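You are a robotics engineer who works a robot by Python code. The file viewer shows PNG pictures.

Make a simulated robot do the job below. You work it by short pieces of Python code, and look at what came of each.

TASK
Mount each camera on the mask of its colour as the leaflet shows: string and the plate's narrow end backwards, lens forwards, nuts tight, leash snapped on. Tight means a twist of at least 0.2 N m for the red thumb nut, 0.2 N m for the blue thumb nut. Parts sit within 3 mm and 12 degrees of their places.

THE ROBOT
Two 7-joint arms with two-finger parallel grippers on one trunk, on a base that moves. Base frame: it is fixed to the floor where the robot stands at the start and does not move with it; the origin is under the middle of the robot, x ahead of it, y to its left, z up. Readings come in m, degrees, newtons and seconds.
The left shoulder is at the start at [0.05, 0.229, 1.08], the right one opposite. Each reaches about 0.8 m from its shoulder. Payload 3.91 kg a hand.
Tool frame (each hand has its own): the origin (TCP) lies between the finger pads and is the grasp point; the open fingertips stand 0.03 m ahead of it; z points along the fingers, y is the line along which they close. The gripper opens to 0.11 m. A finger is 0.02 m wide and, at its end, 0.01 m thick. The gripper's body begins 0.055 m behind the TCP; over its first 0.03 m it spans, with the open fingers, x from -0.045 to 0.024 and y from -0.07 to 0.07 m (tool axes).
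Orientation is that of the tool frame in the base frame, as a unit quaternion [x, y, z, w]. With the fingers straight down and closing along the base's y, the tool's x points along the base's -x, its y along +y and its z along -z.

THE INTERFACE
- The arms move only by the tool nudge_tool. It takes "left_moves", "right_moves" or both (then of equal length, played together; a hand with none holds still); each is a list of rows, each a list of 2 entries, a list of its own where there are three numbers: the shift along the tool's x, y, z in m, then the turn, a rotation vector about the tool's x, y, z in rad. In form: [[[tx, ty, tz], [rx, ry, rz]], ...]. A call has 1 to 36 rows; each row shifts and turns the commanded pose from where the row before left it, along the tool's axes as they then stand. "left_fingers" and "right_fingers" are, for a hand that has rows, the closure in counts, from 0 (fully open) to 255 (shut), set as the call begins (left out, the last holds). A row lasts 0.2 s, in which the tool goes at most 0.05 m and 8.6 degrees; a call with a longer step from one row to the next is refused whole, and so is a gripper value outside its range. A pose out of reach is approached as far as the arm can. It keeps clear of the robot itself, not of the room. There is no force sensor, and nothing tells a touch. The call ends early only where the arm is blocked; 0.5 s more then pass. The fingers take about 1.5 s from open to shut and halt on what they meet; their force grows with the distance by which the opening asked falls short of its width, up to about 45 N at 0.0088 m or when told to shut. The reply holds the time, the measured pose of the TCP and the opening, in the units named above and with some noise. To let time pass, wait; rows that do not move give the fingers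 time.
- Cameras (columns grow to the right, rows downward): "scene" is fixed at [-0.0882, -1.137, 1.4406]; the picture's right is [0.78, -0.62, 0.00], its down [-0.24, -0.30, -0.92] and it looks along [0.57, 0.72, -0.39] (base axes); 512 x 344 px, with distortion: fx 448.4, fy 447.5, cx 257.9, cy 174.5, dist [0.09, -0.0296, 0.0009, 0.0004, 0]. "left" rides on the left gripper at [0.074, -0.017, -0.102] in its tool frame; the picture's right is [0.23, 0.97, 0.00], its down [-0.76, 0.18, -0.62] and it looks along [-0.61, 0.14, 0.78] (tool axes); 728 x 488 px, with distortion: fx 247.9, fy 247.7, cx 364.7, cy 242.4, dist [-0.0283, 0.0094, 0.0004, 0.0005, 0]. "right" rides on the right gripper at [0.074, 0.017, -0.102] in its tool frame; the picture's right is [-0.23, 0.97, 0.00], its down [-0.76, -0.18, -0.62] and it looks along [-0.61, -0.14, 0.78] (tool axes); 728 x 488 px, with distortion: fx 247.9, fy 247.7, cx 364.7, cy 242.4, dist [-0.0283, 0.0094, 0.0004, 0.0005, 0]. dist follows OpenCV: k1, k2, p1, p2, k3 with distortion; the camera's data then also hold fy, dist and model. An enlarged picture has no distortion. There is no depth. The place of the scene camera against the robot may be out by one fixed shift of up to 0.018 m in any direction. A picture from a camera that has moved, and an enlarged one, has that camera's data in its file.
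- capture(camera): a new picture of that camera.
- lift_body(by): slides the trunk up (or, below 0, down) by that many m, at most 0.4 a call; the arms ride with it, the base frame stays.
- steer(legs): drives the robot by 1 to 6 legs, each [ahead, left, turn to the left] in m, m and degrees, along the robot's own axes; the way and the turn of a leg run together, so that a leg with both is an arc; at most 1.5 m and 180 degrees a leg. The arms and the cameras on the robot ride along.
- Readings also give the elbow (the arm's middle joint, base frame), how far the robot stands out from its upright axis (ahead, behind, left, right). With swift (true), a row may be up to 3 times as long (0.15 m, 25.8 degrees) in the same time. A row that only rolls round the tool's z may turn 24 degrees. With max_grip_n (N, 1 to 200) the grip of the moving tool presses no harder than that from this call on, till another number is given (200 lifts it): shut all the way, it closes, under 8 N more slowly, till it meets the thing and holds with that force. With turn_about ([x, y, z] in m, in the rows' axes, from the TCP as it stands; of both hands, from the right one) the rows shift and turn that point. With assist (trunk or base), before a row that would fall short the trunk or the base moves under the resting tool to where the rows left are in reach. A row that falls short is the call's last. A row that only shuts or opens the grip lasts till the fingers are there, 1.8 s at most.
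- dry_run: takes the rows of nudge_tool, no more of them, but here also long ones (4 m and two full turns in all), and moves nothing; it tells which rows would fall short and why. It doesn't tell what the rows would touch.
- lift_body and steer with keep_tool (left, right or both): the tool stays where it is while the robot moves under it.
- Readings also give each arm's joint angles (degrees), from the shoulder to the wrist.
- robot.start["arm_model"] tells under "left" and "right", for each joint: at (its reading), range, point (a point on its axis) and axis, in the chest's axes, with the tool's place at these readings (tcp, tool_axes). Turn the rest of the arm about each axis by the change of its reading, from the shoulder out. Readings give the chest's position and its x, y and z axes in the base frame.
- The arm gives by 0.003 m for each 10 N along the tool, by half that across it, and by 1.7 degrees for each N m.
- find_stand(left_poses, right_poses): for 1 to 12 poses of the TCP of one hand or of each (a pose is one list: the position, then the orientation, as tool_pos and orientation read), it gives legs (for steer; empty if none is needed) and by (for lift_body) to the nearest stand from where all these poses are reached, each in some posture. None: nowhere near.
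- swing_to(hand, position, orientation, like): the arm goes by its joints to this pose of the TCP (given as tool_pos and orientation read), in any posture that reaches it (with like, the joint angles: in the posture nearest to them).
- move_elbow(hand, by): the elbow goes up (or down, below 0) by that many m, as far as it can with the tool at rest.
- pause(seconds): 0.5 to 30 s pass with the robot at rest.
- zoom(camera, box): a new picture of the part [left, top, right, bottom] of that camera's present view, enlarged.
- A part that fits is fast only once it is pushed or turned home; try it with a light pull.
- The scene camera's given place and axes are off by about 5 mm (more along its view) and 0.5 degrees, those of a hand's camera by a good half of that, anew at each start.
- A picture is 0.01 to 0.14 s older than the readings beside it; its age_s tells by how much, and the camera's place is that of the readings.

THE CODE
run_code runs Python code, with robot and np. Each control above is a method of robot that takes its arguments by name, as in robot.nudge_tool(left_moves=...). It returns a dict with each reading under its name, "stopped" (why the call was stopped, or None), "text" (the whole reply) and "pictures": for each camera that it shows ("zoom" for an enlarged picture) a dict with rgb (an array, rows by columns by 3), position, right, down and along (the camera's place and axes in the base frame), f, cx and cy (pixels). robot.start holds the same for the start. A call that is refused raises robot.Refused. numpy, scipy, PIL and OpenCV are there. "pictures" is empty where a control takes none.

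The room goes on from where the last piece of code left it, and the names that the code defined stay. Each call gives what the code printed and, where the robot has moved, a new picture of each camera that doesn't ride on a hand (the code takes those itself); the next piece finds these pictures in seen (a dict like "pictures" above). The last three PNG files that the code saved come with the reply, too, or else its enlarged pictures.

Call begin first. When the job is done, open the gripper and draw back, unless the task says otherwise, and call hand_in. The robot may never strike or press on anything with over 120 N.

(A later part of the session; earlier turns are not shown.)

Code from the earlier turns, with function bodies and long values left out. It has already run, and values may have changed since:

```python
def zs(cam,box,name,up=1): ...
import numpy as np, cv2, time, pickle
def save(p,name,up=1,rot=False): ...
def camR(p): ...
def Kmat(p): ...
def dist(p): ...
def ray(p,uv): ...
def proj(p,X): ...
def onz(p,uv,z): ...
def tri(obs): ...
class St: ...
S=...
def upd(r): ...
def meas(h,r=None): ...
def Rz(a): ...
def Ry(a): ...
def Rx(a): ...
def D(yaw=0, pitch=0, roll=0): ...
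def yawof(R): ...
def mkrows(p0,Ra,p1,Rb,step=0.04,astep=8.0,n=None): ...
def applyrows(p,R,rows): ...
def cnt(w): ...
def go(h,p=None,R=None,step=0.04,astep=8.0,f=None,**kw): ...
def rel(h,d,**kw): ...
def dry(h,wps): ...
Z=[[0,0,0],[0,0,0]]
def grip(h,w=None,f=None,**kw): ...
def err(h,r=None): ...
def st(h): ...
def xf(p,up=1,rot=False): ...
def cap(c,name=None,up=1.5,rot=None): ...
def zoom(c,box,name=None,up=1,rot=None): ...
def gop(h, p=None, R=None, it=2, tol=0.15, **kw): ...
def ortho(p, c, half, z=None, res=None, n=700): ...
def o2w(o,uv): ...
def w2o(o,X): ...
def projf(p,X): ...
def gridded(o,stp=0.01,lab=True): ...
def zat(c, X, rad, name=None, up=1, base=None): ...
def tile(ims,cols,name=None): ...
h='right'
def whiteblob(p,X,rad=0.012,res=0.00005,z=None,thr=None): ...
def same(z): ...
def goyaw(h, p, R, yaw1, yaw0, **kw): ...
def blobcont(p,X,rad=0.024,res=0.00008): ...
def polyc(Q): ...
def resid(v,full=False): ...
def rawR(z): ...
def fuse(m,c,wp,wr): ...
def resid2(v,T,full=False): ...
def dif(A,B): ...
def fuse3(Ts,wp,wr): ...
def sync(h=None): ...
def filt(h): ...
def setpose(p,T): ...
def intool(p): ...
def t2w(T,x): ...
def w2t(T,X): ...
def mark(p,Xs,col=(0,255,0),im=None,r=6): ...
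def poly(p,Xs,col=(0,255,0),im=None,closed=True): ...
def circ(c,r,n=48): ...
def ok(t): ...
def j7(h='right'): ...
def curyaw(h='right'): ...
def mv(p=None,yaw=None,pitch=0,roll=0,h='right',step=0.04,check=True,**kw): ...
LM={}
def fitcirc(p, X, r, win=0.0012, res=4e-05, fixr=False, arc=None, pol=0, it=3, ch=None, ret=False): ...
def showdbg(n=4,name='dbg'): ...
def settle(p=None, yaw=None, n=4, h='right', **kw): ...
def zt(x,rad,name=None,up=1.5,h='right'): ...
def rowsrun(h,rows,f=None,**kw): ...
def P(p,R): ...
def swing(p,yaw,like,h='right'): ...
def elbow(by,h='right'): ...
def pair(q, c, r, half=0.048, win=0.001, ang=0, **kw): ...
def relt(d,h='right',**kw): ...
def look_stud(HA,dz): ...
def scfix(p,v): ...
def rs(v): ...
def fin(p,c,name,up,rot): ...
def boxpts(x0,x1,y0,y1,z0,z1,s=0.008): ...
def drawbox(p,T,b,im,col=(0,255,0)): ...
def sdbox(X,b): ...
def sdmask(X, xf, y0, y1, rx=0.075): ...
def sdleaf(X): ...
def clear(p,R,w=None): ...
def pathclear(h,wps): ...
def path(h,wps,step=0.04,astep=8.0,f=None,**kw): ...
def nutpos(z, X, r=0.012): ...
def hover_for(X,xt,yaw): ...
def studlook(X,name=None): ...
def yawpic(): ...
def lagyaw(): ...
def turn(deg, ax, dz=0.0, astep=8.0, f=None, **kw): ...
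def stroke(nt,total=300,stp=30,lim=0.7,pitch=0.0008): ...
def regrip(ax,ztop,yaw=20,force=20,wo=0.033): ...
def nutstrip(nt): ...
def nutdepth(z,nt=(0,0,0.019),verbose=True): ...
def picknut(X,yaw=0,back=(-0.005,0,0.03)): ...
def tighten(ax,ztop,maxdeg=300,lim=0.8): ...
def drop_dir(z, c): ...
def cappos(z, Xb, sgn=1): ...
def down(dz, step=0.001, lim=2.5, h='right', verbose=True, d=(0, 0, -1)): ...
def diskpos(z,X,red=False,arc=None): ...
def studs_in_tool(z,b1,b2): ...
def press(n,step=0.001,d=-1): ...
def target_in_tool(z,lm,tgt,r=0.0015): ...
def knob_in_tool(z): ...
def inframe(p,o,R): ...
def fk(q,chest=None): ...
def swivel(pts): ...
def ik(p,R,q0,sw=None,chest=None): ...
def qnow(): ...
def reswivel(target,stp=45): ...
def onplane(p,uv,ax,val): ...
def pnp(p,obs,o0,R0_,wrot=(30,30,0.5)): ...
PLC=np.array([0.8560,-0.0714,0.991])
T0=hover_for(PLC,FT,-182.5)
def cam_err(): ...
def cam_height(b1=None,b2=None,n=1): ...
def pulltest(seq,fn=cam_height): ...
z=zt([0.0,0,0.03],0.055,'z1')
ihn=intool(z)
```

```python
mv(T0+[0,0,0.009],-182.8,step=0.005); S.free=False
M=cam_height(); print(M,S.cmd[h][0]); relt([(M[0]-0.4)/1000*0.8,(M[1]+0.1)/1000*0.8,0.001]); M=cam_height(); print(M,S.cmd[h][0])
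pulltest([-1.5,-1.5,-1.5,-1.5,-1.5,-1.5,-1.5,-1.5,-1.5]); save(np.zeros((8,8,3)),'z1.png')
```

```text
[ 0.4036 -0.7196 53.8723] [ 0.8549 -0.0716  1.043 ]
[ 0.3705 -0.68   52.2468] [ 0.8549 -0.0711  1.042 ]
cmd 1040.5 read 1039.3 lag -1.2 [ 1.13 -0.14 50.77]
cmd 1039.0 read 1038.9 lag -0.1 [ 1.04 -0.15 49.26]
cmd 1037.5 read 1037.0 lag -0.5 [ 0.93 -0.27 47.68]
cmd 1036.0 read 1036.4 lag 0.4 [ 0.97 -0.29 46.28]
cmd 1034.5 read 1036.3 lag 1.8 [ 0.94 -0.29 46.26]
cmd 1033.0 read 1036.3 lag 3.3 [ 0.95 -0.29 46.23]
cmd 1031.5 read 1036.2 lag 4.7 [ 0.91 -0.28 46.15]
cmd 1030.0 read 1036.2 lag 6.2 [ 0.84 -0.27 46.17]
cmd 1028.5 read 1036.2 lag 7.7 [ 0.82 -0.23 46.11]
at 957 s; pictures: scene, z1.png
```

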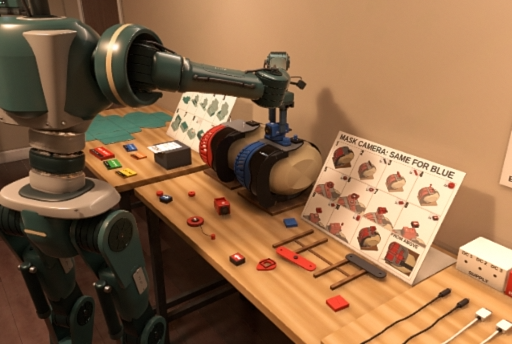

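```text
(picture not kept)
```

```python
pulltest([3.5,3,1,0.7,0.7,0.5]); save(np.zeros((8,8,3)),'z1.png')
```

```text
cmd 1032.0 read 1036.2 lag 4.2 [ 0.77 -0.2  46.14]
cmd 1035.0 read 1036.3 lag 1.3 [ 0.73 -0.19 46.19]
cmd 1036.0 read 1036.3 lag 0.3 [ 0.77 -0.19 46.24]
cmd 1036.7 read 1036.4 lag -0.3 [ 0.79 -0.22 46.32]
cmd 1037.4 read 1036.4 lag -1.0 [ 0.39 -0.56 47.63]
cmd 1037.9 read 1036.5 lag -1.4 [ 0.27 -0.55 48.35]
at 960 s; pictures: scene, z1.png
```

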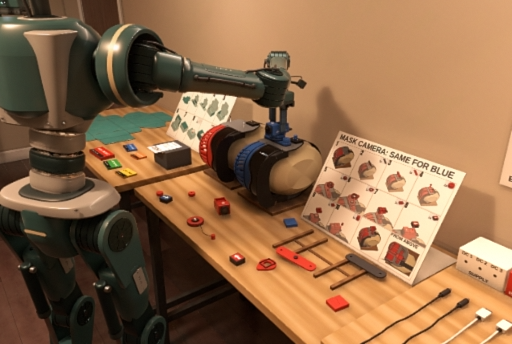

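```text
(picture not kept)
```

```python
def cam_height(b1=None,b2=None,dotX=None):
    b1=LM['b1'] if b1 is None else b1; b2=LM['b2'] if b2 is None else b2
    z=zt([0.0,0,0.03],0.055); q=intool(z); x1=w2t(z['T'],b1); x2=w2t(z['T'],b2); x2[2]=x1[2]; R_=[]
    for x in (x1,x2):
        o=ortho(q,x,0.004,res=0.00004); g=cv2.GaussianBlur(o['rgb'][...,0].astype(np.float32),(0,0),3)
        m=g>(g.max()*0.6+np.median(g)*0.4); n,lab,stt,cen=cv2.connectedComponentsWithStats(m.astype(np.uint8)); k=1+np.argmax(stt[1:,4])
        R_.append(fitcirc(q,o2w(o,cen[k]),0.0015,win=0.0004,pol=-1))
    A,B=R_[0][0],R_[1][0]; o_=q['position']; s=0.096/np.linalg.norm(A-B); M=o_+((A+B)/2-o_)*s
    mid=(b1+b2)/2; dotX=mid+Rz(-2.3)@[-0.0217,0,0.0425] if dotX is None else dotX
    sz=zat('scene',dotX,0.02); u=proj(sz,dotX).astype(int); w=sz['rgb'][u[1]-18:u[1]+18,u[0]-20:u[0]+20,0].astype(float); w=np.clip(w-(w.max()*0.7),0,None)
    yy,xx=np.mgrid[:w.shape[0],:w.shape[1]]; v=(w*yy).sum()/w.sum()+u[1]-18
    dz=-(v-proj(sz,dotX)[1])/np.linalg.norm(proj(sz,dotX+[0,0,0.001])-proj(sz,dotX))
    return np.array([*(M*1000),R_[0][2],R_[1][2],dz])
print(cam_height().round(2)); pulltest([-1,-1,-1,-2,2,1,0.5,0.5,0.5],cam_height); save(np.zeros((8,8,3)),'z1.png')
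```

```text
[ 0.27 -0.55 48.35  1.    1.    4.16]
cmd 1036.9 read 1036.4 lag -0.5 [ 0.15 -0.58 47.19  1.    1.    3.69]
cmd 1035.9 read 1036.1 lag 0.2 [ 0.11 -0.59 46.94  1.    1.    3.45]
cmd 1034.9 read 1035.6 lag 0.7 [ 0.04 -0.55 46.27  1.    1.    3.01]
cmd 1032.9 read 1035.6 lag 2.7 [ 0.05 -0.59 46.2   1.    1.    2.99]
cmd 1034.9 read 1035.6 lag 0.7 [ 0.08 -0.56 46.24  1.    1.    3.01]
cmd 1035.9 read 1035.6 lag -0.3 [ 0.11 -0.54 46.24  1.    1.    3.03]
cmd 1036.4 read 1035.7 lag -0.7 [ 0.13 -0.53 46.25  1.    1.    3.  ]
cmd 1036.9 read 1035.7 lag -1.2 [ 0.21 -0.6  46.34  1.    1.    3.  ]
cmd 1037.4 read 1034.9 lag -2.5 [ 0.15 -0.57 46.87  1.    1.    3.37]
at 963 s; pictures: scene, z1.png
```

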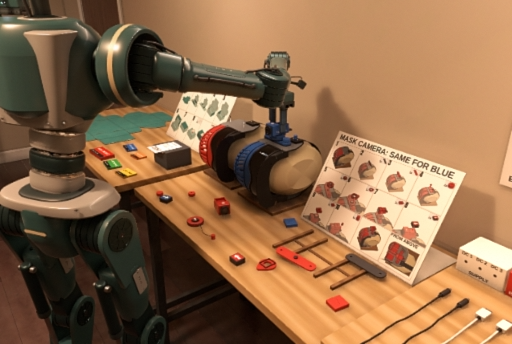

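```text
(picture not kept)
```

```python
def dot_world():
    z=zt([0.0,0,0.03],0.055); q=intool(z); M=cam_height()[:3]/1000
    g=M+[-0.0218,0,-0.043]; a=fitcirc(q,g,0.005,win=0.002,pol=-1); a=fitcirc(q,a[0],0.005,win=0.0005,pol=-1)
    return np.array([*((a[0]-M)*1000),a[1]*1000,M[2]*1000])
def weakpull(fn,force=3,n=3,step=0.002,wo=0.046):
    print('before',fn().round(2)); print(grip(h,0.0,max_grip_n=force)); rowsrun(h,[Z,Z])
    for i in range(n): rel(h,[0,0,step]); print('cmd %.1f lag %.1f w %.4f'%(S.cmd[h][0][2]*1000,err(h)[0][2],S.last['right_width']),fn().round(2))
pulltest([-3,-3,-3,4.5],cam_height); grip(h,0.046); rel(h,[0,0,0.003]); 
weakpull(dot_world); zat('scene',PLC,0.03,'s1',2)
```

```text
cmd 1034.4 read 1035.1 lag 0.7 [-0.05 -0.56 46.28  1.    1.    3.03]
cmd 1031.4 read 1035.1 lag 3.7 [ 0.02 -0.55 46.13  1.    1.    2.89]
cmd 1028.4 read 1035.0 lag 6.6 [ 0.07 -0.48 46.12  1.    1.    2.82]
cmd 1032.9 read 1035.1 lag 2.2 [ 0.04 -0.47 46.17  1.    1.    3.01]
before [-21.72   0.27 -43.     4.99  45.89]
0.04
cmd 1037.9 lag -0.7 w 0.0400 [-23.08   0.14 -43.     5.07  47.65]
cmd 1039.9 lag -1.1 w 0.0400 [-24.63  -0.24 -43.     5.16  49.56]
cmd 1041.9 lag -1.4 w 0.0400 [-21.79   1.   -43.     5.12  52.12]
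at 970 s; pictures: scene, s1.png
```

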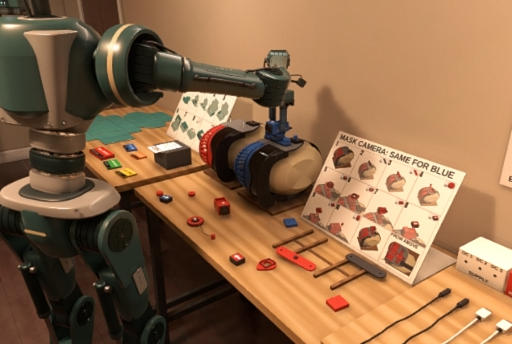

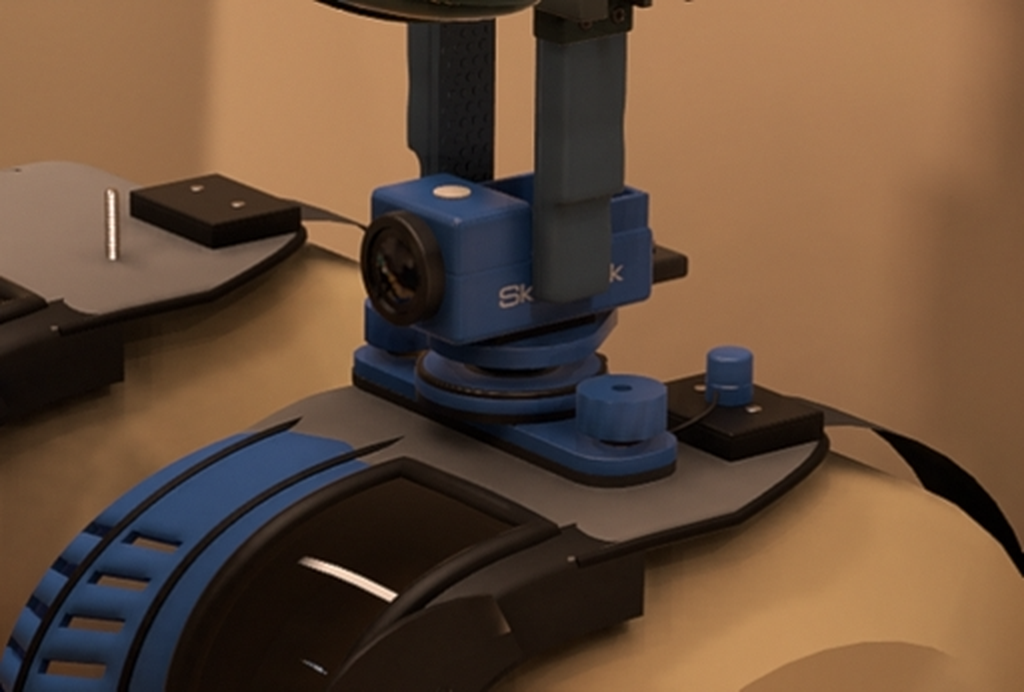

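```python
grip(h,0.0,max_grip_n=20); pulltest([-2,-2,-2,-1.5],cam_height); grip(h,0.05); rel(h,[0,0,0.045],step=0.01); S.free=True; S.n[h]=3
grip(h,0.0,max_grip_n=20)
BAY=PLC+Rz(-2.3)@[0.0100,0,0.0255]
mv(BAY+[0,0,0.05],-182.3); settle(BAY+[0,0,0.045],-182.3); print(cam_height().round(2))
mv(BAY+[0,0,0.034],-182.3,step=0.005); S.free=False
def sh(): return cam_height()[:5]
pulltest([-1.5,-1.5,-1.5,-1.5]+[-2]*6,sh); zat('scene',PLC,0.03,'s1',2)
```

```text
cmd 1039.9 read 1039.0 lag -0.9 [ 0.04 -0.39 50.48  1.    1.    5.91]
cmd 1037.9 read 1036.3 lag -1.6 [ 0.34 -0.09 47.89  1.    1.    3.98]
cmd 1035.9 read 1034.0 lag -1.9 [ 0.82 -0.45 46.14  1.    1.    2.68]
cmd 1034.4 read 1034.0 lag -0.4 [ 0.82 -0.44 46.12  1.    1.    2.65]
[-10.91   0.12  72.17   1.     1.     4.26]
cmd 1049.2 read 1048.2 lag -1.0 [-10.59  -0.36  60.33   1.     1.  ]
cmd 1047.7 read 1048.2 lag 0.5 [-10.71  -0.46  59.08   1.     1.  ]
cmd 1046.2 read 1047.3 lag 1.1 [-10.63  -0.28  58.52   1.     1.  ]
cmd 1044.7 read 1047.3 lag 2.6 [-10.63  -0.22  58.46   1.     1.  ]
cmd 1042.7 read 1047.2 lag 4.5 [-10.67  -0.15  58.41   1.     1.  ]
cmd 1040.7 read 1047.2 lag 6.5 [-10.71  -0.06  58.36   1.     1.  ]
cmd 1038.7 read 1047.1 lag 8.4 [-10.78   0.05  58.3    1.     1.  ]
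cmd 1036.7 read 1047.1 lag 10.4 [-10.79   0.13  58.26   1.     1.  ]
cmd 1034.7 read 1047.0 lag 12.3 [-10.85   0.28  58.23   1.     1.  ]
cmd 1032.7 read 1047.0 lag 14.3 [-10.87   0.38  58.21   1.     1.  ]
at 987 s; pictures: scene, s1.png
```

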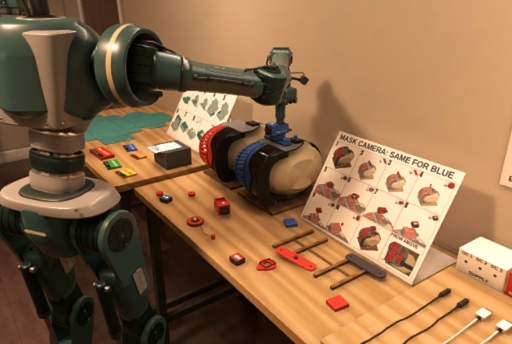

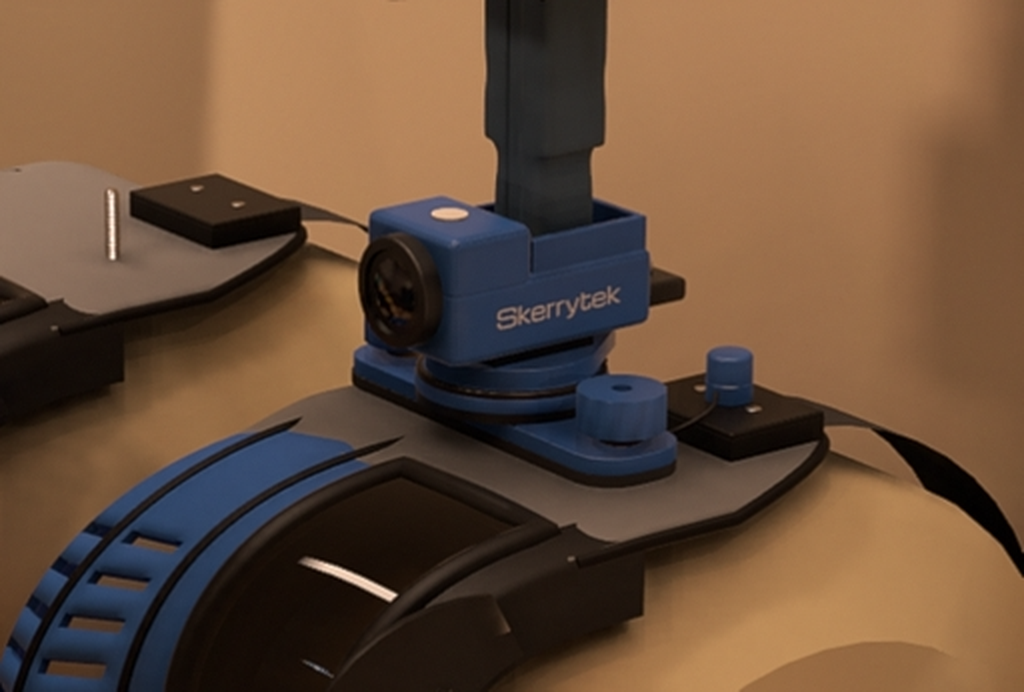

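```python
def dot_world():
    z=zt([0.0,0,0.03],0.055); q=intool(z); M=cam_height()[:3]/1000
    g=M+[-0.0218,0,-0.043]; o=ortho(q,g,0.014,res=0.0001); gg=cv2.GaussianBlur(o['rgb'][...,1].astype(np.float32),(0,0),1.5)
    n,lab,stt,cen=cv2.connectedComponentsWithStats((gg>(gg.max()*0.5+np.median(gg)*0.5)).astype(np.uint8)); k=1+np.argmax(stt[1:,4])
    a=fitcirc(q,o2w(o,cen[k]),0.005,win=0.0007,pol=-1)
    return np.array([*((a[0]-M)*1000),a[1]*1000,M[2]*1000])
rel(h,[0,0,0.014],step=0.004); rel(h,[0,0,0.03],step=0.01); S.free=True; S.n[h]=3; grip(h,0.048,max_grip_n=20)
settle(T0+[0,0,0.03],-182.3); mv(T0+[0,0,0.002],-182.3,step=0.008); S.free=False; grip(h,0.044)
weakpull(dot_world,force=1,n=3,step=0.0015); zat('scene',PLC,0.03,'s1',2)
```

```text
before [-22.46  -0.49 -43.     5.    45.32]
0.0401
cmd 1036.9 lag -1.0 w 0.0400 [-23.77  -0.17 -43.     5.07  46.85]
cmd 1038.4 lag -0.4 w 0.0400 [-24.81  -0.18 -43.     5.16  48.83]
cmd 1039.9 lag -0.2 w 0.0400 [-26.39  -0.69 -43.     5.24  50.55]
at 998 s; pictures: scene, s1.png
```

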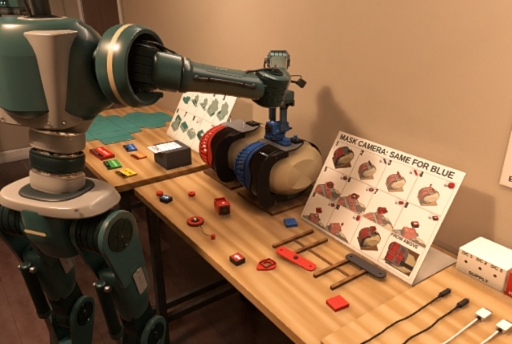

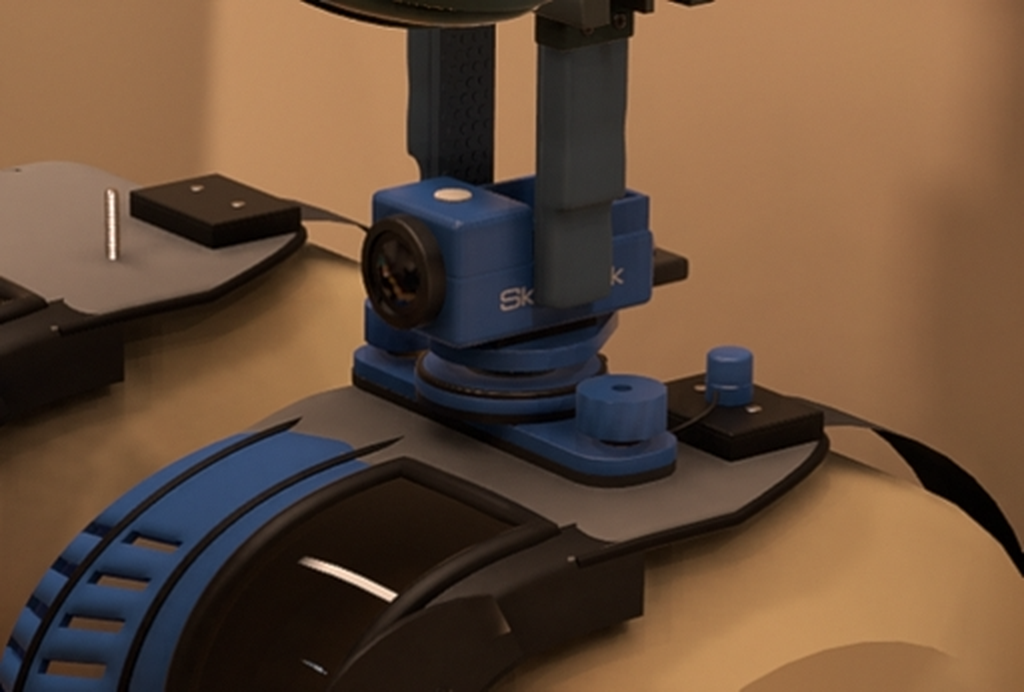

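```python
grip(h,0.0,max_grip_n=20); pulltest([-2,-2,-1.5,-1.5],sh); grip(h,0.05); rel(h,[0,0,0.06],step=0.01); S.free=True; S.n[h]=3
S.extra['bluecam']=(0.80,0.915,-0.10,-0.045,0.98,1.04)
mv([0.80,-0.2,1.13],-92); mv([0.70,-0.50,1.0],-92); grip(h,0.042); st(h); print(swivel(fk(qnow())[2]))
print(dry(h,[([0.7513,-0.54,0.83],D(-92)),([0.7513,-0.54,0.798],D(-92))]))
for z_ in (0.83,0.798):
    for pt in (0,): print(clear(np.array([0.7513,-0.54,z_]),D(-92),0.042), clear(np.array([0.7513,-0.52,z_]),D(-92,0,0),0.042))
```

```text
cmd 1037.9 read 1037.1 lag -0.8 [ 0.09 -0.42 48.33  1.    1.  ]
cmd 1035.9 read 1035.5 lag -0.4 [ 0.14 -0.41 46.18  1.    1.  ]
cmd 1034.4 read 1034.9 lag 0.5 [ 0.14 -0.36 45.34  1.    1.  ]
cmd 1032.9 read 1034.8 lag 1.9 [ 0.15 -0.38 45.28  1.    1.  ]
right p [ 0.7017 -0.4996  0.9999] yaw -92.1 w 0.0419 err mm [ 1.36  0.32 -0.06] deg [ 0.06 -0.07 -0.09] q [59.9, 111.7, -90.5, 83.3, -74.3, 63.4, -90.2]
60.88717329550104
every row is in reach
(np.float64(0.019835028128356903), 'leaf') (np.float64(0.021191061655830252), 'leaf')
(np.float64(0.004652579941405388), 'leaf') (np.float64(0.006008613468878737), 'leaf')
at 1010 s; pictures: scene, 2611_zoom.png, 2614_zoom.png, 2616_zoom.png
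```

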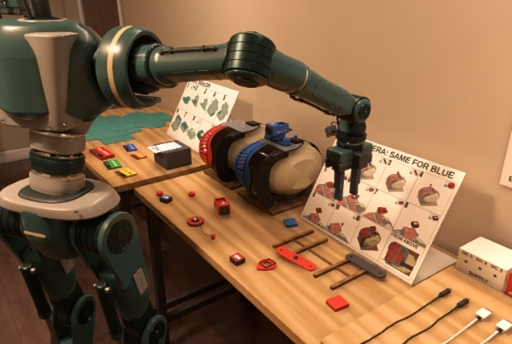

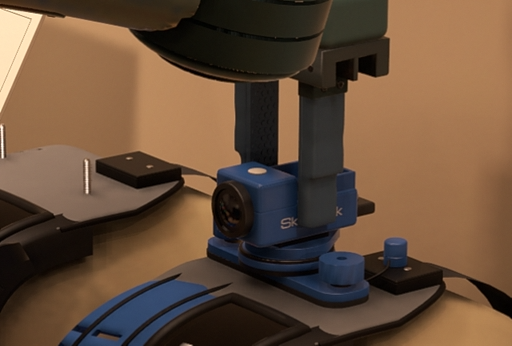

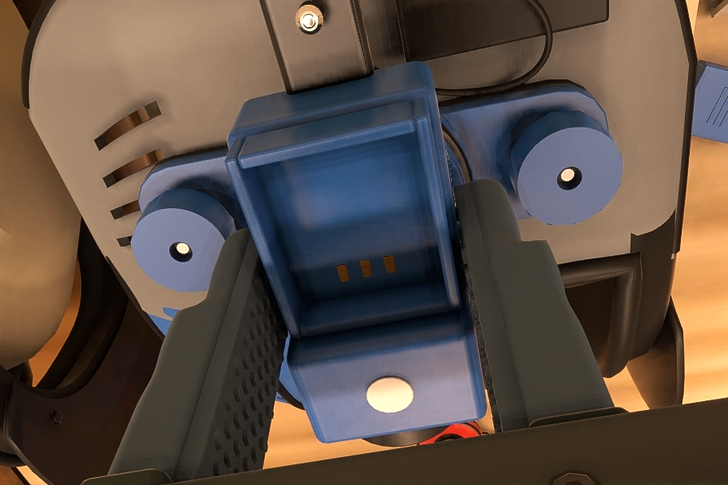

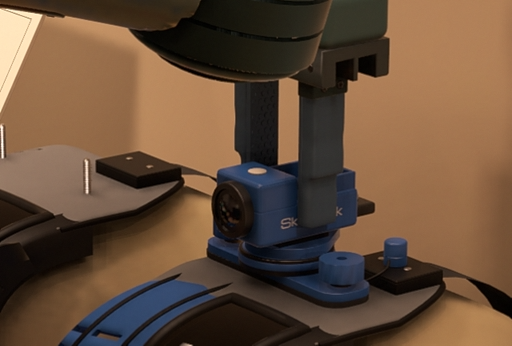

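```python
import subprocess
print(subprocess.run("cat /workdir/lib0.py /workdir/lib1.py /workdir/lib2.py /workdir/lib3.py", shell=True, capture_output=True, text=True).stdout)
```

```text
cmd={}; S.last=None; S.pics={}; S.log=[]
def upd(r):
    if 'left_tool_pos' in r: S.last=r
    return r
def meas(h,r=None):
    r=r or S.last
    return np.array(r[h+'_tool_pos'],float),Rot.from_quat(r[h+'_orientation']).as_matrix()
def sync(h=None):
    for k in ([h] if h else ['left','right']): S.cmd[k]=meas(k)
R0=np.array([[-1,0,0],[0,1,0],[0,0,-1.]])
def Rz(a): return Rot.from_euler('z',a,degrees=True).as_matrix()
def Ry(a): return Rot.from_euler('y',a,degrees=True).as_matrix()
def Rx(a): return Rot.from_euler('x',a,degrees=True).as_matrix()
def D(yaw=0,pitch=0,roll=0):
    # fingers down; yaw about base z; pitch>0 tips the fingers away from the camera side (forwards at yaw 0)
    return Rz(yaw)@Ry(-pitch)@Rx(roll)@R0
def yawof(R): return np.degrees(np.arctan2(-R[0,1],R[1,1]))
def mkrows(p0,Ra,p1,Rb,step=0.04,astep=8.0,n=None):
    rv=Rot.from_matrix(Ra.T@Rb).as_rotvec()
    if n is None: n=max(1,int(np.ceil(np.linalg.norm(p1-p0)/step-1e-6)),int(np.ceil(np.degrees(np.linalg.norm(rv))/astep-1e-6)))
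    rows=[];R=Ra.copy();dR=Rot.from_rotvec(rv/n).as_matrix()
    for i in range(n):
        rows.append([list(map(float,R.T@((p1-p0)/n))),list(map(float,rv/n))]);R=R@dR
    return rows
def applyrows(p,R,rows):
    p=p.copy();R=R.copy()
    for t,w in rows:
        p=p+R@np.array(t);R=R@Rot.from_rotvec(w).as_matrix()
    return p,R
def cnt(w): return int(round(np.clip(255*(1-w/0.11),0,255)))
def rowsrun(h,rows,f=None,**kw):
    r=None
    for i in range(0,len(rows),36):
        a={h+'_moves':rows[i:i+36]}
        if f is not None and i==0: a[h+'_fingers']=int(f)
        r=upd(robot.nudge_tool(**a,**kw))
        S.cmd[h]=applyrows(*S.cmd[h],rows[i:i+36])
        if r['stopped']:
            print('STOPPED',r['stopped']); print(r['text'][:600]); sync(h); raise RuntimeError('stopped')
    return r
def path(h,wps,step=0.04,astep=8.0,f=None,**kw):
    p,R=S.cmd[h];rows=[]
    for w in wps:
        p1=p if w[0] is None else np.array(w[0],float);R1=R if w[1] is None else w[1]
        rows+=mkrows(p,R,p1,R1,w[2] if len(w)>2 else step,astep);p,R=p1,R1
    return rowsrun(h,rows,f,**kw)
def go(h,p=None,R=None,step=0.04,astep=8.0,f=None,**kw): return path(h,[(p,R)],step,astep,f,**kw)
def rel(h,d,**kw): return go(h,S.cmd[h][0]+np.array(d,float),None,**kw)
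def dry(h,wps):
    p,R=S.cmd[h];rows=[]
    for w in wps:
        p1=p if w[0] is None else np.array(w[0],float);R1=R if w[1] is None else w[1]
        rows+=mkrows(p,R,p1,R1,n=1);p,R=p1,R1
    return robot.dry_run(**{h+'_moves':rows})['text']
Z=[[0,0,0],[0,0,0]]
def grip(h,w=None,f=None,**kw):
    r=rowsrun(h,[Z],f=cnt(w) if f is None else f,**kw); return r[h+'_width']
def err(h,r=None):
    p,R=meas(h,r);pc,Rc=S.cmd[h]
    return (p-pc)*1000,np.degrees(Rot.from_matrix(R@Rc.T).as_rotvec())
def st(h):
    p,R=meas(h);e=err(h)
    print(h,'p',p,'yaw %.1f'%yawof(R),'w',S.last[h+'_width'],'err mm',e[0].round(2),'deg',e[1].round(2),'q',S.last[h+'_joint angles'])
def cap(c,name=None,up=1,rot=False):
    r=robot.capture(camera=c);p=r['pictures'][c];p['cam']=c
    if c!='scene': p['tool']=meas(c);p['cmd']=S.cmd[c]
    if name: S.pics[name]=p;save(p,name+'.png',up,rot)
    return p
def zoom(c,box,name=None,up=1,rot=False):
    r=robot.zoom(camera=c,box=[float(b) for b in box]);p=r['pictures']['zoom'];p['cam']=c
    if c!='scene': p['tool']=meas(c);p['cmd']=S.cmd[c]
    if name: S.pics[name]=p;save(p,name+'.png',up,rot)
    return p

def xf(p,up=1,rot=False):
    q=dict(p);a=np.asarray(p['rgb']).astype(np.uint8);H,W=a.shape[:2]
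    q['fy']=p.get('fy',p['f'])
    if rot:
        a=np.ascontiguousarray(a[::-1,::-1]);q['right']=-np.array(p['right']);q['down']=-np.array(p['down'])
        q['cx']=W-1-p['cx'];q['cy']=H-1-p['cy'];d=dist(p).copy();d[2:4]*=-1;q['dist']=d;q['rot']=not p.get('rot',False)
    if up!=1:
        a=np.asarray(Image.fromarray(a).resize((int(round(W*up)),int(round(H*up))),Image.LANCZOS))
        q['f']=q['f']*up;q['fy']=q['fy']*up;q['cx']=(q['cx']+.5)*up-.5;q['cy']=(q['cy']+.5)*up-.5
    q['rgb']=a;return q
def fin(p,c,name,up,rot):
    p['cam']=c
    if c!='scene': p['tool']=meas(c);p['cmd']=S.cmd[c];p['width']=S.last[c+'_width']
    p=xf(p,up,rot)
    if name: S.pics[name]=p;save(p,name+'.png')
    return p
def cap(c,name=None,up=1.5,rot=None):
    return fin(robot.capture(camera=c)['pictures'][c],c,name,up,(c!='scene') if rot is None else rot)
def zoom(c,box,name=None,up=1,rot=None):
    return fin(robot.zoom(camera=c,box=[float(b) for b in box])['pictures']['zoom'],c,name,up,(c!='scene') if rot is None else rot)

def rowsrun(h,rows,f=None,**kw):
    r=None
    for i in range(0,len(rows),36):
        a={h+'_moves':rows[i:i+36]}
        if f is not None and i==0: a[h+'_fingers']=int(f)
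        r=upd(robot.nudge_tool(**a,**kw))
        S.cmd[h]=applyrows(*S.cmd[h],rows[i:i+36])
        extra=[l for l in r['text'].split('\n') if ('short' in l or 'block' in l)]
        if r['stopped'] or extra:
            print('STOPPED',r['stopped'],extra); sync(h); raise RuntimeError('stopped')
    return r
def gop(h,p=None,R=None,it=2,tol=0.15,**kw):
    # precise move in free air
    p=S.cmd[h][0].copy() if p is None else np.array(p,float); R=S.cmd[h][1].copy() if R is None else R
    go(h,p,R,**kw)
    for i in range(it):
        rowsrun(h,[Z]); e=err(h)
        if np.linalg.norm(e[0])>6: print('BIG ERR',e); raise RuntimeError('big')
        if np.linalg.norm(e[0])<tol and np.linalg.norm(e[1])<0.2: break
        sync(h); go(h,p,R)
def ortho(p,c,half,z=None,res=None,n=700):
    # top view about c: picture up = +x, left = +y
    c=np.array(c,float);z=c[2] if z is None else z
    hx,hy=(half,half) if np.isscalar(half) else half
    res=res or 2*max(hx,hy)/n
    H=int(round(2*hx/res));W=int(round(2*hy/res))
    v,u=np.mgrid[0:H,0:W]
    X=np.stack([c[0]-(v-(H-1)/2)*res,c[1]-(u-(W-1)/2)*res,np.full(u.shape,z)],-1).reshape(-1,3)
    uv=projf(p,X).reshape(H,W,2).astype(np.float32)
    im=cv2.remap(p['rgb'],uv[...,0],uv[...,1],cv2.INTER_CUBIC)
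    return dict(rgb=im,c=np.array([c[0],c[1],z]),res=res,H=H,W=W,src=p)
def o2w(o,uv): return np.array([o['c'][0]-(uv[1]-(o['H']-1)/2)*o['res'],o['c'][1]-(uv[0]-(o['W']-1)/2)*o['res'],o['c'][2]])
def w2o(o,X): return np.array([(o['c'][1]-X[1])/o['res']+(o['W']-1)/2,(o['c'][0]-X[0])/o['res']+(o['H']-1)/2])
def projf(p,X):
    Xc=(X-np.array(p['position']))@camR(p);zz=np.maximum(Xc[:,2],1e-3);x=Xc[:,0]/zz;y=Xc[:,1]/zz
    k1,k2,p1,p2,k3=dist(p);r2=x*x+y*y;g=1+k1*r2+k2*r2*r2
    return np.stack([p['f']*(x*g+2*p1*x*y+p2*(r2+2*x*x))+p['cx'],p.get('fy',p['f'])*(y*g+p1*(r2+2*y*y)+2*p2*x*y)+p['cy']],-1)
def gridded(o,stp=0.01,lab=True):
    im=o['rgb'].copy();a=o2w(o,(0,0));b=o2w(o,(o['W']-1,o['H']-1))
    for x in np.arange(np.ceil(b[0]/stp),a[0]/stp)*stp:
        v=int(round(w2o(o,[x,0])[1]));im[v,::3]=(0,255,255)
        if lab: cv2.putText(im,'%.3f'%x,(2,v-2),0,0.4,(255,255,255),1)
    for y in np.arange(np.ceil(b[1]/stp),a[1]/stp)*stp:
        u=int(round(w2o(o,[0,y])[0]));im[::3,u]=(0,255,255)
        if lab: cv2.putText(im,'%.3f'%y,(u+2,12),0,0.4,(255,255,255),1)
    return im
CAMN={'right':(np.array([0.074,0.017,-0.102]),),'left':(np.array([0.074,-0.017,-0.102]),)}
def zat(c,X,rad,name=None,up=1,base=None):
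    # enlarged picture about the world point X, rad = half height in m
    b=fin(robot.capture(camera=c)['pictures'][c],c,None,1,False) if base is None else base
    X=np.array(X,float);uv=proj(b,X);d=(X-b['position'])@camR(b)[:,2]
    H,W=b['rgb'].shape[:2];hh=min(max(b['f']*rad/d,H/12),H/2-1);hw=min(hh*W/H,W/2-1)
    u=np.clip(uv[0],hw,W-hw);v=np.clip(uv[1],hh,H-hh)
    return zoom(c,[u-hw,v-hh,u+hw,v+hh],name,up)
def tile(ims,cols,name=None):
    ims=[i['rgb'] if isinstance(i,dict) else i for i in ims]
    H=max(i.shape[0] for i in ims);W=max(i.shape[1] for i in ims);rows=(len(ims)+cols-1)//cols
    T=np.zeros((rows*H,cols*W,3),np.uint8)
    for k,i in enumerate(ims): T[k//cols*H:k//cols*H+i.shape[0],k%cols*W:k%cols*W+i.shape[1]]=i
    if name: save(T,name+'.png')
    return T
at 1010 s; pictures: none, as the robot has not moved
```

```python
print(subprocess.run("cat /workdir/lib4.py /workdir/lib5.py /workdir/lib6.py /workdir/lib7.py /workdir/lib8.py; ls /workdir | head -100", shell=True, capture_output=True, text=True).stdout)
```

```text
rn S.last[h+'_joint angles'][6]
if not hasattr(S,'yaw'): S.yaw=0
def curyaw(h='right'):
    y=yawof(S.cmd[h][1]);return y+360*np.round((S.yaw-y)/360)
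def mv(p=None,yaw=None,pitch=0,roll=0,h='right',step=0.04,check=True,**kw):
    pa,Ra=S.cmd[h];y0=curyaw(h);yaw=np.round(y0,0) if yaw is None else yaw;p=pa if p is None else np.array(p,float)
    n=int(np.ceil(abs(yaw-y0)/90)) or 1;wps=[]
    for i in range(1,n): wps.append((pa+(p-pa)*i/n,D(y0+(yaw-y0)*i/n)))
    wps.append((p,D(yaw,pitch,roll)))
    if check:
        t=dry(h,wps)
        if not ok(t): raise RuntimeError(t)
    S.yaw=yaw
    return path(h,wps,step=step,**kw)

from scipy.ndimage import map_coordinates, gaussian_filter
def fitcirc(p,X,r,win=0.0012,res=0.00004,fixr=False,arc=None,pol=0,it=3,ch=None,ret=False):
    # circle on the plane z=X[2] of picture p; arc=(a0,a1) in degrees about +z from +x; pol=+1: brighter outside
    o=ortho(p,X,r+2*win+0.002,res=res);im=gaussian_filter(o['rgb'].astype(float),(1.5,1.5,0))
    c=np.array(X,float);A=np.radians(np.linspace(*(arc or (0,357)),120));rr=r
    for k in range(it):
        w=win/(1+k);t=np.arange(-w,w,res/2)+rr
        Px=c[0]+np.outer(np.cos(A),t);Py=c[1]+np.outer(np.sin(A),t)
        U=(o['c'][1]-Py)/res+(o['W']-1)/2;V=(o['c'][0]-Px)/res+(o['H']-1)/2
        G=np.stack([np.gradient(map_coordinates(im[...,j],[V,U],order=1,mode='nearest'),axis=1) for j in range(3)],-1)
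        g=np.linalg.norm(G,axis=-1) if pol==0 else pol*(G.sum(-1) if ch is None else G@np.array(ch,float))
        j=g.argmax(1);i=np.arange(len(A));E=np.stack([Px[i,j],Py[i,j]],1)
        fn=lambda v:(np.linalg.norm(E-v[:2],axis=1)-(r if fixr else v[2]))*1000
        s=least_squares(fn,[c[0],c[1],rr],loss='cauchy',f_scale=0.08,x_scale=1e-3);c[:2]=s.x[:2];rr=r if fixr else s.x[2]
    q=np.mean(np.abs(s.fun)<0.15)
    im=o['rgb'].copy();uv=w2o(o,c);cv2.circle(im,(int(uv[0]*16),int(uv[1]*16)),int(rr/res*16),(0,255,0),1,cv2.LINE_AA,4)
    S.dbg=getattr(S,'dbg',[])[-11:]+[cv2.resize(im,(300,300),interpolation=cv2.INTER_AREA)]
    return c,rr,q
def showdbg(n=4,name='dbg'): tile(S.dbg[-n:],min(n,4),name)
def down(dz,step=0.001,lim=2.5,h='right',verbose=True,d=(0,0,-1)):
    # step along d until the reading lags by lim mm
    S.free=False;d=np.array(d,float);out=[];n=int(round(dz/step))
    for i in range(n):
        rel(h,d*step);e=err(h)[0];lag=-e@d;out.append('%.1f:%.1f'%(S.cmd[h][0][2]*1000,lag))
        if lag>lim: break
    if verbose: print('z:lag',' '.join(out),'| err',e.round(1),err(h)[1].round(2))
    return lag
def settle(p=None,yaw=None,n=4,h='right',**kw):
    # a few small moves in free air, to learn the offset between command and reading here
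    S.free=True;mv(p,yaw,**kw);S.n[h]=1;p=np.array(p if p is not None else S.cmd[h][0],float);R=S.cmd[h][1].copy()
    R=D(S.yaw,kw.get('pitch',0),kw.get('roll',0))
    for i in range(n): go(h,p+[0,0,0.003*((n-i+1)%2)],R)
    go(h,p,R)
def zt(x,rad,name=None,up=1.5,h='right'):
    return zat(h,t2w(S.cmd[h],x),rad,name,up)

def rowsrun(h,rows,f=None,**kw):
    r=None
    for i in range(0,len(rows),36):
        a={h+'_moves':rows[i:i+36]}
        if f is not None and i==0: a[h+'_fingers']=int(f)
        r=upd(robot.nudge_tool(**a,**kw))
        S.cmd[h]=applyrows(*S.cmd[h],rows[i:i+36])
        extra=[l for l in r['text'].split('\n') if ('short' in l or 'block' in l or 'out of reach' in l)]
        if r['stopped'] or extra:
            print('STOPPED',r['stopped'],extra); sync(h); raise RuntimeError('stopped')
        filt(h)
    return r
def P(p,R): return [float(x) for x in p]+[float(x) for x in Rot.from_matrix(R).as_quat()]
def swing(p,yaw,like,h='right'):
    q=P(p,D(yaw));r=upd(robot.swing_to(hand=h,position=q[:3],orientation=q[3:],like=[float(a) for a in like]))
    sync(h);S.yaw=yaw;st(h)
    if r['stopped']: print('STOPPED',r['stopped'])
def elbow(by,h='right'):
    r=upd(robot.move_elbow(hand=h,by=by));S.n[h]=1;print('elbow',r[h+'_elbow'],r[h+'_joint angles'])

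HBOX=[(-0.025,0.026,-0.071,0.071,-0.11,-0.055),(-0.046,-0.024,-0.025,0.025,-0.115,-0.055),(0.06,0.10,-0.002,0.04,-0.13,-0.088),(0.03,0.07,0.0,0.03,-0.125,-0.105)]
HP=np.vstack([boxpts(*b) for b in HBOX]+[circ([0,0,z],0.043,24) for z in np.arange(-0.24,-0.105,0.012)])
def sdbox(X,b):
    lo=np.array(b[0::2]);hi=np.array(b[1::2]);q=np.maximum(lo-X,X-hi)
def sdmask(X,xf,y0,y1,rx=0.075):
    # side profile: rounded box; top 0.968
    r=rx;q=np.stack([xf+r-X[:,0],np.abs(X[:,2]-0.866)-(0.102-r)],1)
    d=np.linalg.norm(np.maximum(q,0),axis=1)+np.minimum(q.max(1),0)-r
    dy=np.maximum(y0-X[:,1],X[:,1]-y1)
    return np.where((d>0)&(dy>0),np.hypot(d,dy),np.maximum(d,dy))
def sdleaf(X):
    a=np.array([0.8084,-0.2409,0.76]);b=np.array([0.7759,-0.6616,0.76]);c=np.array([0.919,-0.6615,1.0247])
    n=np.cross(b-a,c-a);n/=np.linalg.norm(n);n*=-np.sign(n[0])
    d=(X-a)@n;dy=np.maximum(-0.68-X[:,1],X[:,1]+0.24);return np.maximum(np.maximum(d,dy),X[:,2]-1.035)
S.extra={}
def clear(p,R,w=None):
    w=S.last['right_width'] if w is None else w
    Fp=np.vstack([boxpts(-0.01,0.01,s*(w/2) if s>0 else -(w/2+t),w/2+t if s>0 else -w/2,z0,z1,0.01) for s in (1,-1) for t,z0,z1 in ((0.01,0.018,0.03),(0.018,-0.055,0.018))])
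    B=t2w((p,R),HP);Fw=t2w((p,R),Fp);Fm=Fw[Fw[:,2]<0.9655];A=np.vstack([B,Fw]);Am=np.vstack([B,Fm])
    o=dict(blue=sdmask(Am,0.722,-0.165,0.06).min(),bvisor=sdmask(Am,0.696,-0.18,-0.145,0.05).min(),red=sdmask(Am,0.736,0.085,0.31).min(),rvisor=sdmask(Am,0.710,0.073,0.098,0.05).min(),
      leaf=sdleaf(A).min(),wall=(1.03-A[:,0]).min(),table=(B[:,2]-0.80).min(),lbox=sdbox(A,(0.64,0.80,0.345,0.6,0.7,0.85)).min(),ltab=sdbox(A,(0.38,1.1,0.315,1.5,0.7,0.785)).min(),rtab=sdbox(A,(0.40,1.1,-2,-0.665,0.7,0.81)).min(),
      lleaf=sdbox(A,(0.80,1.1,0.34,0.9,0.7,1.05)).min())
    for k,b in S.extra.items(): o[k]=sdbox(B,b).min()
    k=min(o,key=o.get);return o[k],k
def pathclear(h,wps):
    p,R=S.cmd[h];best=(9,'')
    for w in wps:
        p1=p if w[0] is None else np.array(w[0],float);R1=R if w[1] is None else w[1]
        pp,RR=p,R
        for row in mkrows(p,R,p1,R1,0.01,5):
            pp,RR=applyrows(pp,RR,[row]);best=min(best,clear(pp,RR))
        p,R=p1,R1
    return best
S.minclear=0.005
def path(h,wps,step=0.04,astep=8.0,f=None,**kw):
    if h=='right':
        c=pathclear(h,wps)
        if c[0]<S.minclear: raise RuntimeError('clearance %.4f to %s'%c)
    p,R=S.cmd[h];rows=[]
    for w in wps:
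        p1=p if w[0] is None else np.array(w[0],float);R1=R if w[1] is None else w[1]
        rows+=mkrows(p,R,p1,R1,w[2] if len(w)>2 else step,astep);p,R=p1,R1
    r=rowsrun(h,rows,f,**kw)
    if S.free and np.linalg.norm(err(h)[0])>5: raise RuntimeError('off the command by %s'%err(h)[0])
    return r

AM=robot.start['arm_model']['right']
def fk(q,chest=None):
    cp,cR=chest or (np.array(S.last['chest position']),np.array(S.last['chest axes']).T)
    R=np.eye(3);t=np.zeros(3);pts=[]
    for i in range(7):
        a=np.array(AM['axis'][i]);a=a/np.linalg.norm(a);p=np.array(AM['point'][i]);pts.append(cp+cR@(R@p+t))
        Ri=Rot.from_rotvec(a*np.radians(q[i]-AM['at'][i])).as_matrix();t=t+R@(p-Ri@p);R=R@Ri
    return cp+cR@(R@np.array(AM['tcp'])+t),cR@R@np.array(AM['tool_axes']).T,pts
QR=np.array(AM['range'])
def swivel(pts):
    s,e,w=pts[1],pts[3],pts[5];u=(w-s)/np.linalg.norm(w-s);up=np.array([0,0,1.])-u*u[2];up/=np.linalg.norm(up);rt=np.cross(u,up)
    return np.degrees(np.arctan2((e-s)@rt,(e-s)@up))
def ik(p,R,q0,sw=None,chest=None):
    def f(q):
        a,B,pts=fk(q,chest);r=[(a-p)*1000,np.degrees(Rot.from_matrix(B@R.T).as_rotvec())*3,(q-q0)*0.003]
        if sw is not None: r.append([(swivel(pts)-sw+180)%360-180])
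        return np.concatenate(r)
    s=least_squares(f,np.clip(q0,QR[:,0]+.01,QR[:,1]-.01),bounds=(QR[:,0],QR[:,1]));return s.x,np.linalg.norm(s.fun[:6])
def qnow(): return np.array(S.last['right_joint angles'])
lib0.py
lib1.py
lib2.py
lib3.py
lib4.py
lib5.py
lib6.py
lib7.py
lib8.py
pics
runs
at 1010 s; pictures: none, as the robot has not moved
```

View /workdir/lib0.py

```text
     1	
     2	import numpy as np, cv2, time, pickle
     3	from PIL import Image, ImageDraw
     4	from scipy.spatial.transform import Rotation as Rot
     5	from scipy.optimize import least_squares
     6	np.set_printoptions(precision=4,suppress=True,linewidth=160)
     7	def save(p,name,up=1,rot=False):
     8	    a=np.asarray(p['rgb'] if isinstance(p,dict) else p).astype(np.uint8)
     9	    if rot: a=a[::-1,::-1]
    10	    im=Image.fromarray(np.ascontiguousarray(a))
    11	    if up!=1: im=im.resize((int(im.width*up),int(im.height*up)),Image.LANCZOS)
    12	    im.save(name)
    13	def camR(p):
    14	    M=np.array([p['right'],p['down'],p['along']],float).T
    15	    U,_,Vt=np.linalg.svd(M); return U@Vt
    16	def Kmat(p): return np.array([[p['f'],0,p['cx']],[0,p.get('fy',p['f']),p['cy']],[0,0,1.]])
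    17	def dist(p): return np.array(p.get('dist',[0,0,0,0,0]),float)
    18	def ray(p,uv):
    19	    n=cv2.undistortPointsIter(np.array([[uv]],float),Kmat(p),dist(p),None,None,(3,50,1e-9))[0,0]
    20	    d=camR(p)@np.array([n[0],n[1],1.]); return np.array(p['position'],float),d/np.linalg.norm(d)
    21	def proj(p,X):
    22	    X=np.asarray(X,float); one=X.ndim==1
    23	    Xc=(X.reshape(-1,3)-np.array(p['position']))@camR(p)
    24	    uv=cv2.projectPoints(Xc.reshape(-1,1,3),np.zeros(3),np.zeros(3),Kmat(p),dist(p))[0].reshape(-1,2)
    25	    return uv[0] if one else uv
    26	def onz(p,uv,z):
    27	    o,d=ray(p,uv); return o+d*(z-o[2])/d[2]
    28	def tri(obs):
    29	    A=np.zeros((3,3));b=np.zeros(3);rs=[]
    30	    for p,uv in obs:
    31	        o,d=ray(p,uv);M=np.eye(3)-np.outer(d,d);A+=M;b+=M@o;rs.append((o,M))
    32	    X=np.linalg.solve(A,b)
    33	    return X,np.array([np.linalg.norm(M@(X-o)) for o,M in rs])
    34	
```

View /workdir/lib4.py

```text
     1	
     2	F=np.diag([-1,-1,1.])
     3	Rtc=camR(dict(right=[-0.2274,0.9738,0],down=[-0.7612,-0.1778,-0.6236],along=[-0.6073,-0.1418,0.7817]))
     4	ptc=np.array([0.0737,0.0172,-0.1022])
     5	S.dp=np.array([-2.2,1.22,0.0])/1000; S.dR=Rot.from_rotvec(np.array([1.4,-1.8,-5.6])/1000).as_matrix()
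     6	if not hasattr(S,'n'): S.n={'left':1,'right':1}; S.free=True; S.prev={'left':None,'right':None}
     7	def sync(h=None):
     8	    for k in ([h] if h else ['left','right']): S.cmd[k]=meas(k); S.n[k]=1
     9	def filt(h):
    10	    p,R=meas(h);pc,Rc=S.cmd[h]
    11	    new=S.prev[h] is None or np.linalg.norm(p-S.prev[h])>0.0004
    12	    S.prev[h]=p
    13	    if not(S.free and new): return
    14	    if np.linalg.norm(p-pc)>0.004 and S.n[h]>1: print('note: off by',((p-pc)*1000).round(1)); return
    15	    S.n[h]+=1;g=max(1/S.n[h],0.04)
    16	    S.cmd[h]=(pc+g*(p-pc),Rot.from_rotvec(g*Rot.from_matrix(R@Rc.T).as_rotvec()).as_matrix()@Rc)
    17	def rowsrun(h,rows,f=None,**kw):
    18	    r=None
    19	    for i in range(0,len(rows),36):
    20	        a={h+'_moves':rows[i:i+36]}
    21	        if f is not None and i==0: a[h+'_fingers']=int(f)
    22	        r=upd(robot.nudge_tool(**a,**kw))
    23	        S.cmd[h]=applyrows(*S.cmd[h],rows[i:i+36])
    24	        extra=[l for l in r['text'].split('\n') if ('short' in l or 'block' in l)]
    25	        if r['stopped'] or extra:
    26	            print('STOPPED',r['stopped'],extra); sync(h); raise RuntimeError('stopped')
    27	        filt(h)
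    28	    return r
    29	def setpose(p,T):
    30	    Rc=T[1]@S.dR@Rtc
    31	    if p.get('rot'): Rc=Rc@F
    32	    p['position']=T[0]+T[1]@(ptc+S.dp);p['right'],p['down'],p['along']=Rc.T;p['T']=T
    33	    return p
    34	def fin(p,c,name,up,rot):
    35	    p['cam']=c
    36	    if c!='scene': p['tool']=meas(c);p['cmd']=S.cmd[c];p['width']=S.last[c+'_width']
    37	    if c=='right':
    38	        R=camR(p)@Rtc.T;tp=(p['position']-R@ptc,R);p['tp']=tp
    39	        Ts=[tp,p['tool'],p['cmd']];w=[.3,.3,.4] if S.free and S.n[c]>3 else [.5,.5,0];wr=[.4,.3,.3] if w[2] else [.55,.45,0]
    40	        setpose(p,(sum(a*t[0] for a,t in zip(w,Ts)),Rot.from_matrix([t[1] for t in Ts]).mean(weights=wr).as_matrix()))
    41	    p=xf(p,up,rot)
    42	    if name: S.pics[name]=p;save(p,name+'.png')
    43	    return p
    44	def intool(p):
    45	    # the same picture with its pose in the tool frame
    46	    return setpose(dict(p),(np.zeros(3),np.eye(3)))
    47	def t2w(T,x): return T[0]+np.asarray(x,float)@T[1].T
    48	def w2t(T,X): return (np.asarray(X,float)-T[0])@T[1]
    49	def mark(p,Xs,col=(0,255,0),im=None,r=6):
    50	    im=p['rgb'].copy() if im is None else im
    51	    for uv in projf(p,np.array(Xs,float).reshape(-1,3)):
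    52	        if np.all(np.abs(uv)<1e4):
    53	            u,v=int(round(uv[0])),int(round(uv[1]));cv2.line(im,(u-r,v),(u+r,v),col,1);cv2.line(im,(u,v-r),(u,v+r),col,1)
    54	    return im
    55	def poly(p,Xs,col=(0,255,0),im=None,closed=True):
    56	    im=p['rgb'].copy() if im is None else im
    57	    uv=projf(p,np.array(Xs,float).reshape(-1,3))
    58	    cv2.polylines(im,[np.round(uv*16).astype(np.int32)],closed,col,1,cv2.LINE_AA,4);return im
    59	def circ(c,r,n=48):
    60	    a=np.linspace(0,2*np.pi,n,endpoint=False);return np.array(c,float)+r*np.stack([np.cos(a),np.sin(a),0*a],1)
    61	def ok(t): return t.startswith('every row')
    62	def j7(h='right'): return S.last[h+'_joint angles'][6]
    63	if not hasattr(S,'yaw'): S.yaw=0
    64	def curyaw(h='right'):
    65	    y=yawof(S.cmd[h][1]);return y+360*np.round((S.yaw-y)/360)
    66	def mv(p=None,yaw=None,pitch=0,roll=0,h='right',step=0.04,check=True,**kw):
    67	    pa,Ra=S.cmd[h];y0=curyaw(h);yaw=np.round(y0,0) if yaw is None else yaw;p=pa if p is None else np.array(p,float)
    68	    n=int(np.ceil(abs(yaw-y0)/90)) or 1;wps=[]
    69	    for i in range(1,n): wps.append((pa+(p-pa)*i/n,D(y0+(yaw-y0)*i/n)))
    70	    wps.append((p,D(yaw,pitch,roll)))
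    71	    if check:
    72	        t=dry(h,wps)
    73	        if not ok(t): raise RuntimeError(t)
    74	    S.yaw=yaw
    75	    return path(h,wps,step=step,**kw)
    76	
```

```python
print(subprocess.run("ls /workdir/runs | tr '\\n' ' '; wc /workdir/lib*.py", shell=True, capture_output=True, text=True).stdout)
import inspect
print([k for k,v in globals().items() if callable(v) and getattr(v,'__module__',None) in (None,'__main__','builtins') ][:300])
```

```text
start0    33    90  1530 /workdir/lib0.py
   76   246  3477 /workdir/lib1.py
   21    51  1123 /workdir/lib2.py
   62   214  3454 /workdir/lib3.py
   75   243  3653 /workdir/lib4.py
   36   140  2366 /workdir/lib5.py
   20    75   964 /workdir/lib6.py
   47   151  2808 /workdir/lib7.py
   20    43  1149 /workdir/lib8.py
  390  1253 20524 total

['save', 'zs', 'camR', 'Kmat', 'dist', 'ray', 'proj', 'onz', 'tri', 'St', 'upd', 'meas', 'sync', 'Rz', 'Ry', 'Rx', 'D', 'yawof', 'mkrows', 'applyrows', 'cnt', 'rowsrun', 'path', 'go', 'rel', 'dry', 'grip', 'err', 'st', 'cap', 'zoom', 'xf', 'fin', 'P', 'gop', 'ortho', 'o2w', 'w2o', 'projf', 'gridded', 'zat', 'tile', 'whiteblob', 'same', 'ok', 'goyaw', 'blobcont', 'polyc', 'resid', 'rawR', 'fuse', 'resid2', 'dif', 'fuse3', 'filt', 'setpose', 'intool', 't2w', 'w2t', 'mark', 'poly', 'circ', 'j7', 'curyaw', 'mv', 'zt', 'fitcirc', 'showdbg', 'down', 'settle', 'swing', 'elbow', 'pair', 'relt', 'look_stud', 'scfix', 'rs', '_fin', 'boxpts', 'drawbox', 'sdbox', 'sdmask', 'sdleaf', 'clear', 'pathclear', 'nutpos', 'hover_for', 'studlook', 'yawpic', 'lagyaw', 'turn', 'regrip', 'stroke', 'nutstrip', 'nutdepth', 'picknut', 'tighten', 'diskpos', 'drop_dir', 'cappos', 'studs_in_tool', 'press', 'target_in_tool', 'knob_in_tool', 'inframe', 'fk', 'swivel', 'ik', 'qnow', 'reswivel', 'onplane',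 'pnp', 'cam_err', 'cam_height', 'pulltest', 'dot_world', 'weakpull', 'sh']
at 1010 s; pictures: none, as the robot has not moved
```

```python
print(subprocess.run("ls /workdir/runs/start0 | tr '\\n' ' ' | head -c 3000; ls /workdir/pics | head", shell=True, capture_output=True, text=True).stdout)
```

```text
a1.png a2.png a3.png b1.png c0.png cz0.png cz1.png cz2.png d0.png dbg.png dz0.png e0.png e1.png f0.png f1.png f2.png g0.png g1.png ih.png l.png m0.png mz0.png mz1.png mz2.png mz3.png n0.png n1.png n2.png now.json o.png o1.png o2.png p0.png pics pl0.png printed.txt pz0.png pz1.png pz2.png pz3.png r.png s.png s1.png sA.png sB.png sC.png sf.png t.png z1.png z2.png z3.png 
at 1010 s; pictures: none, as the robot has not moved
```

```python
s=cap('scene','s',2.5); r=cap('right','r',1.5); st(h)
z=zoom('scene',[255,150,375,250],'z1',2)
```

```text
right p [ 0.7017 -0.4996  0.9999] yaw -92.1 w 0.0419 err mm [ 1.36  0.32 -0.06] deg [ 0.06 -0.07 -0.09] q [59.9, 111.7, -90.5, 83.3, -74.3, 63.4, -90.2]
at 1010 s; pictures: s.png, r.png, z1.png
```

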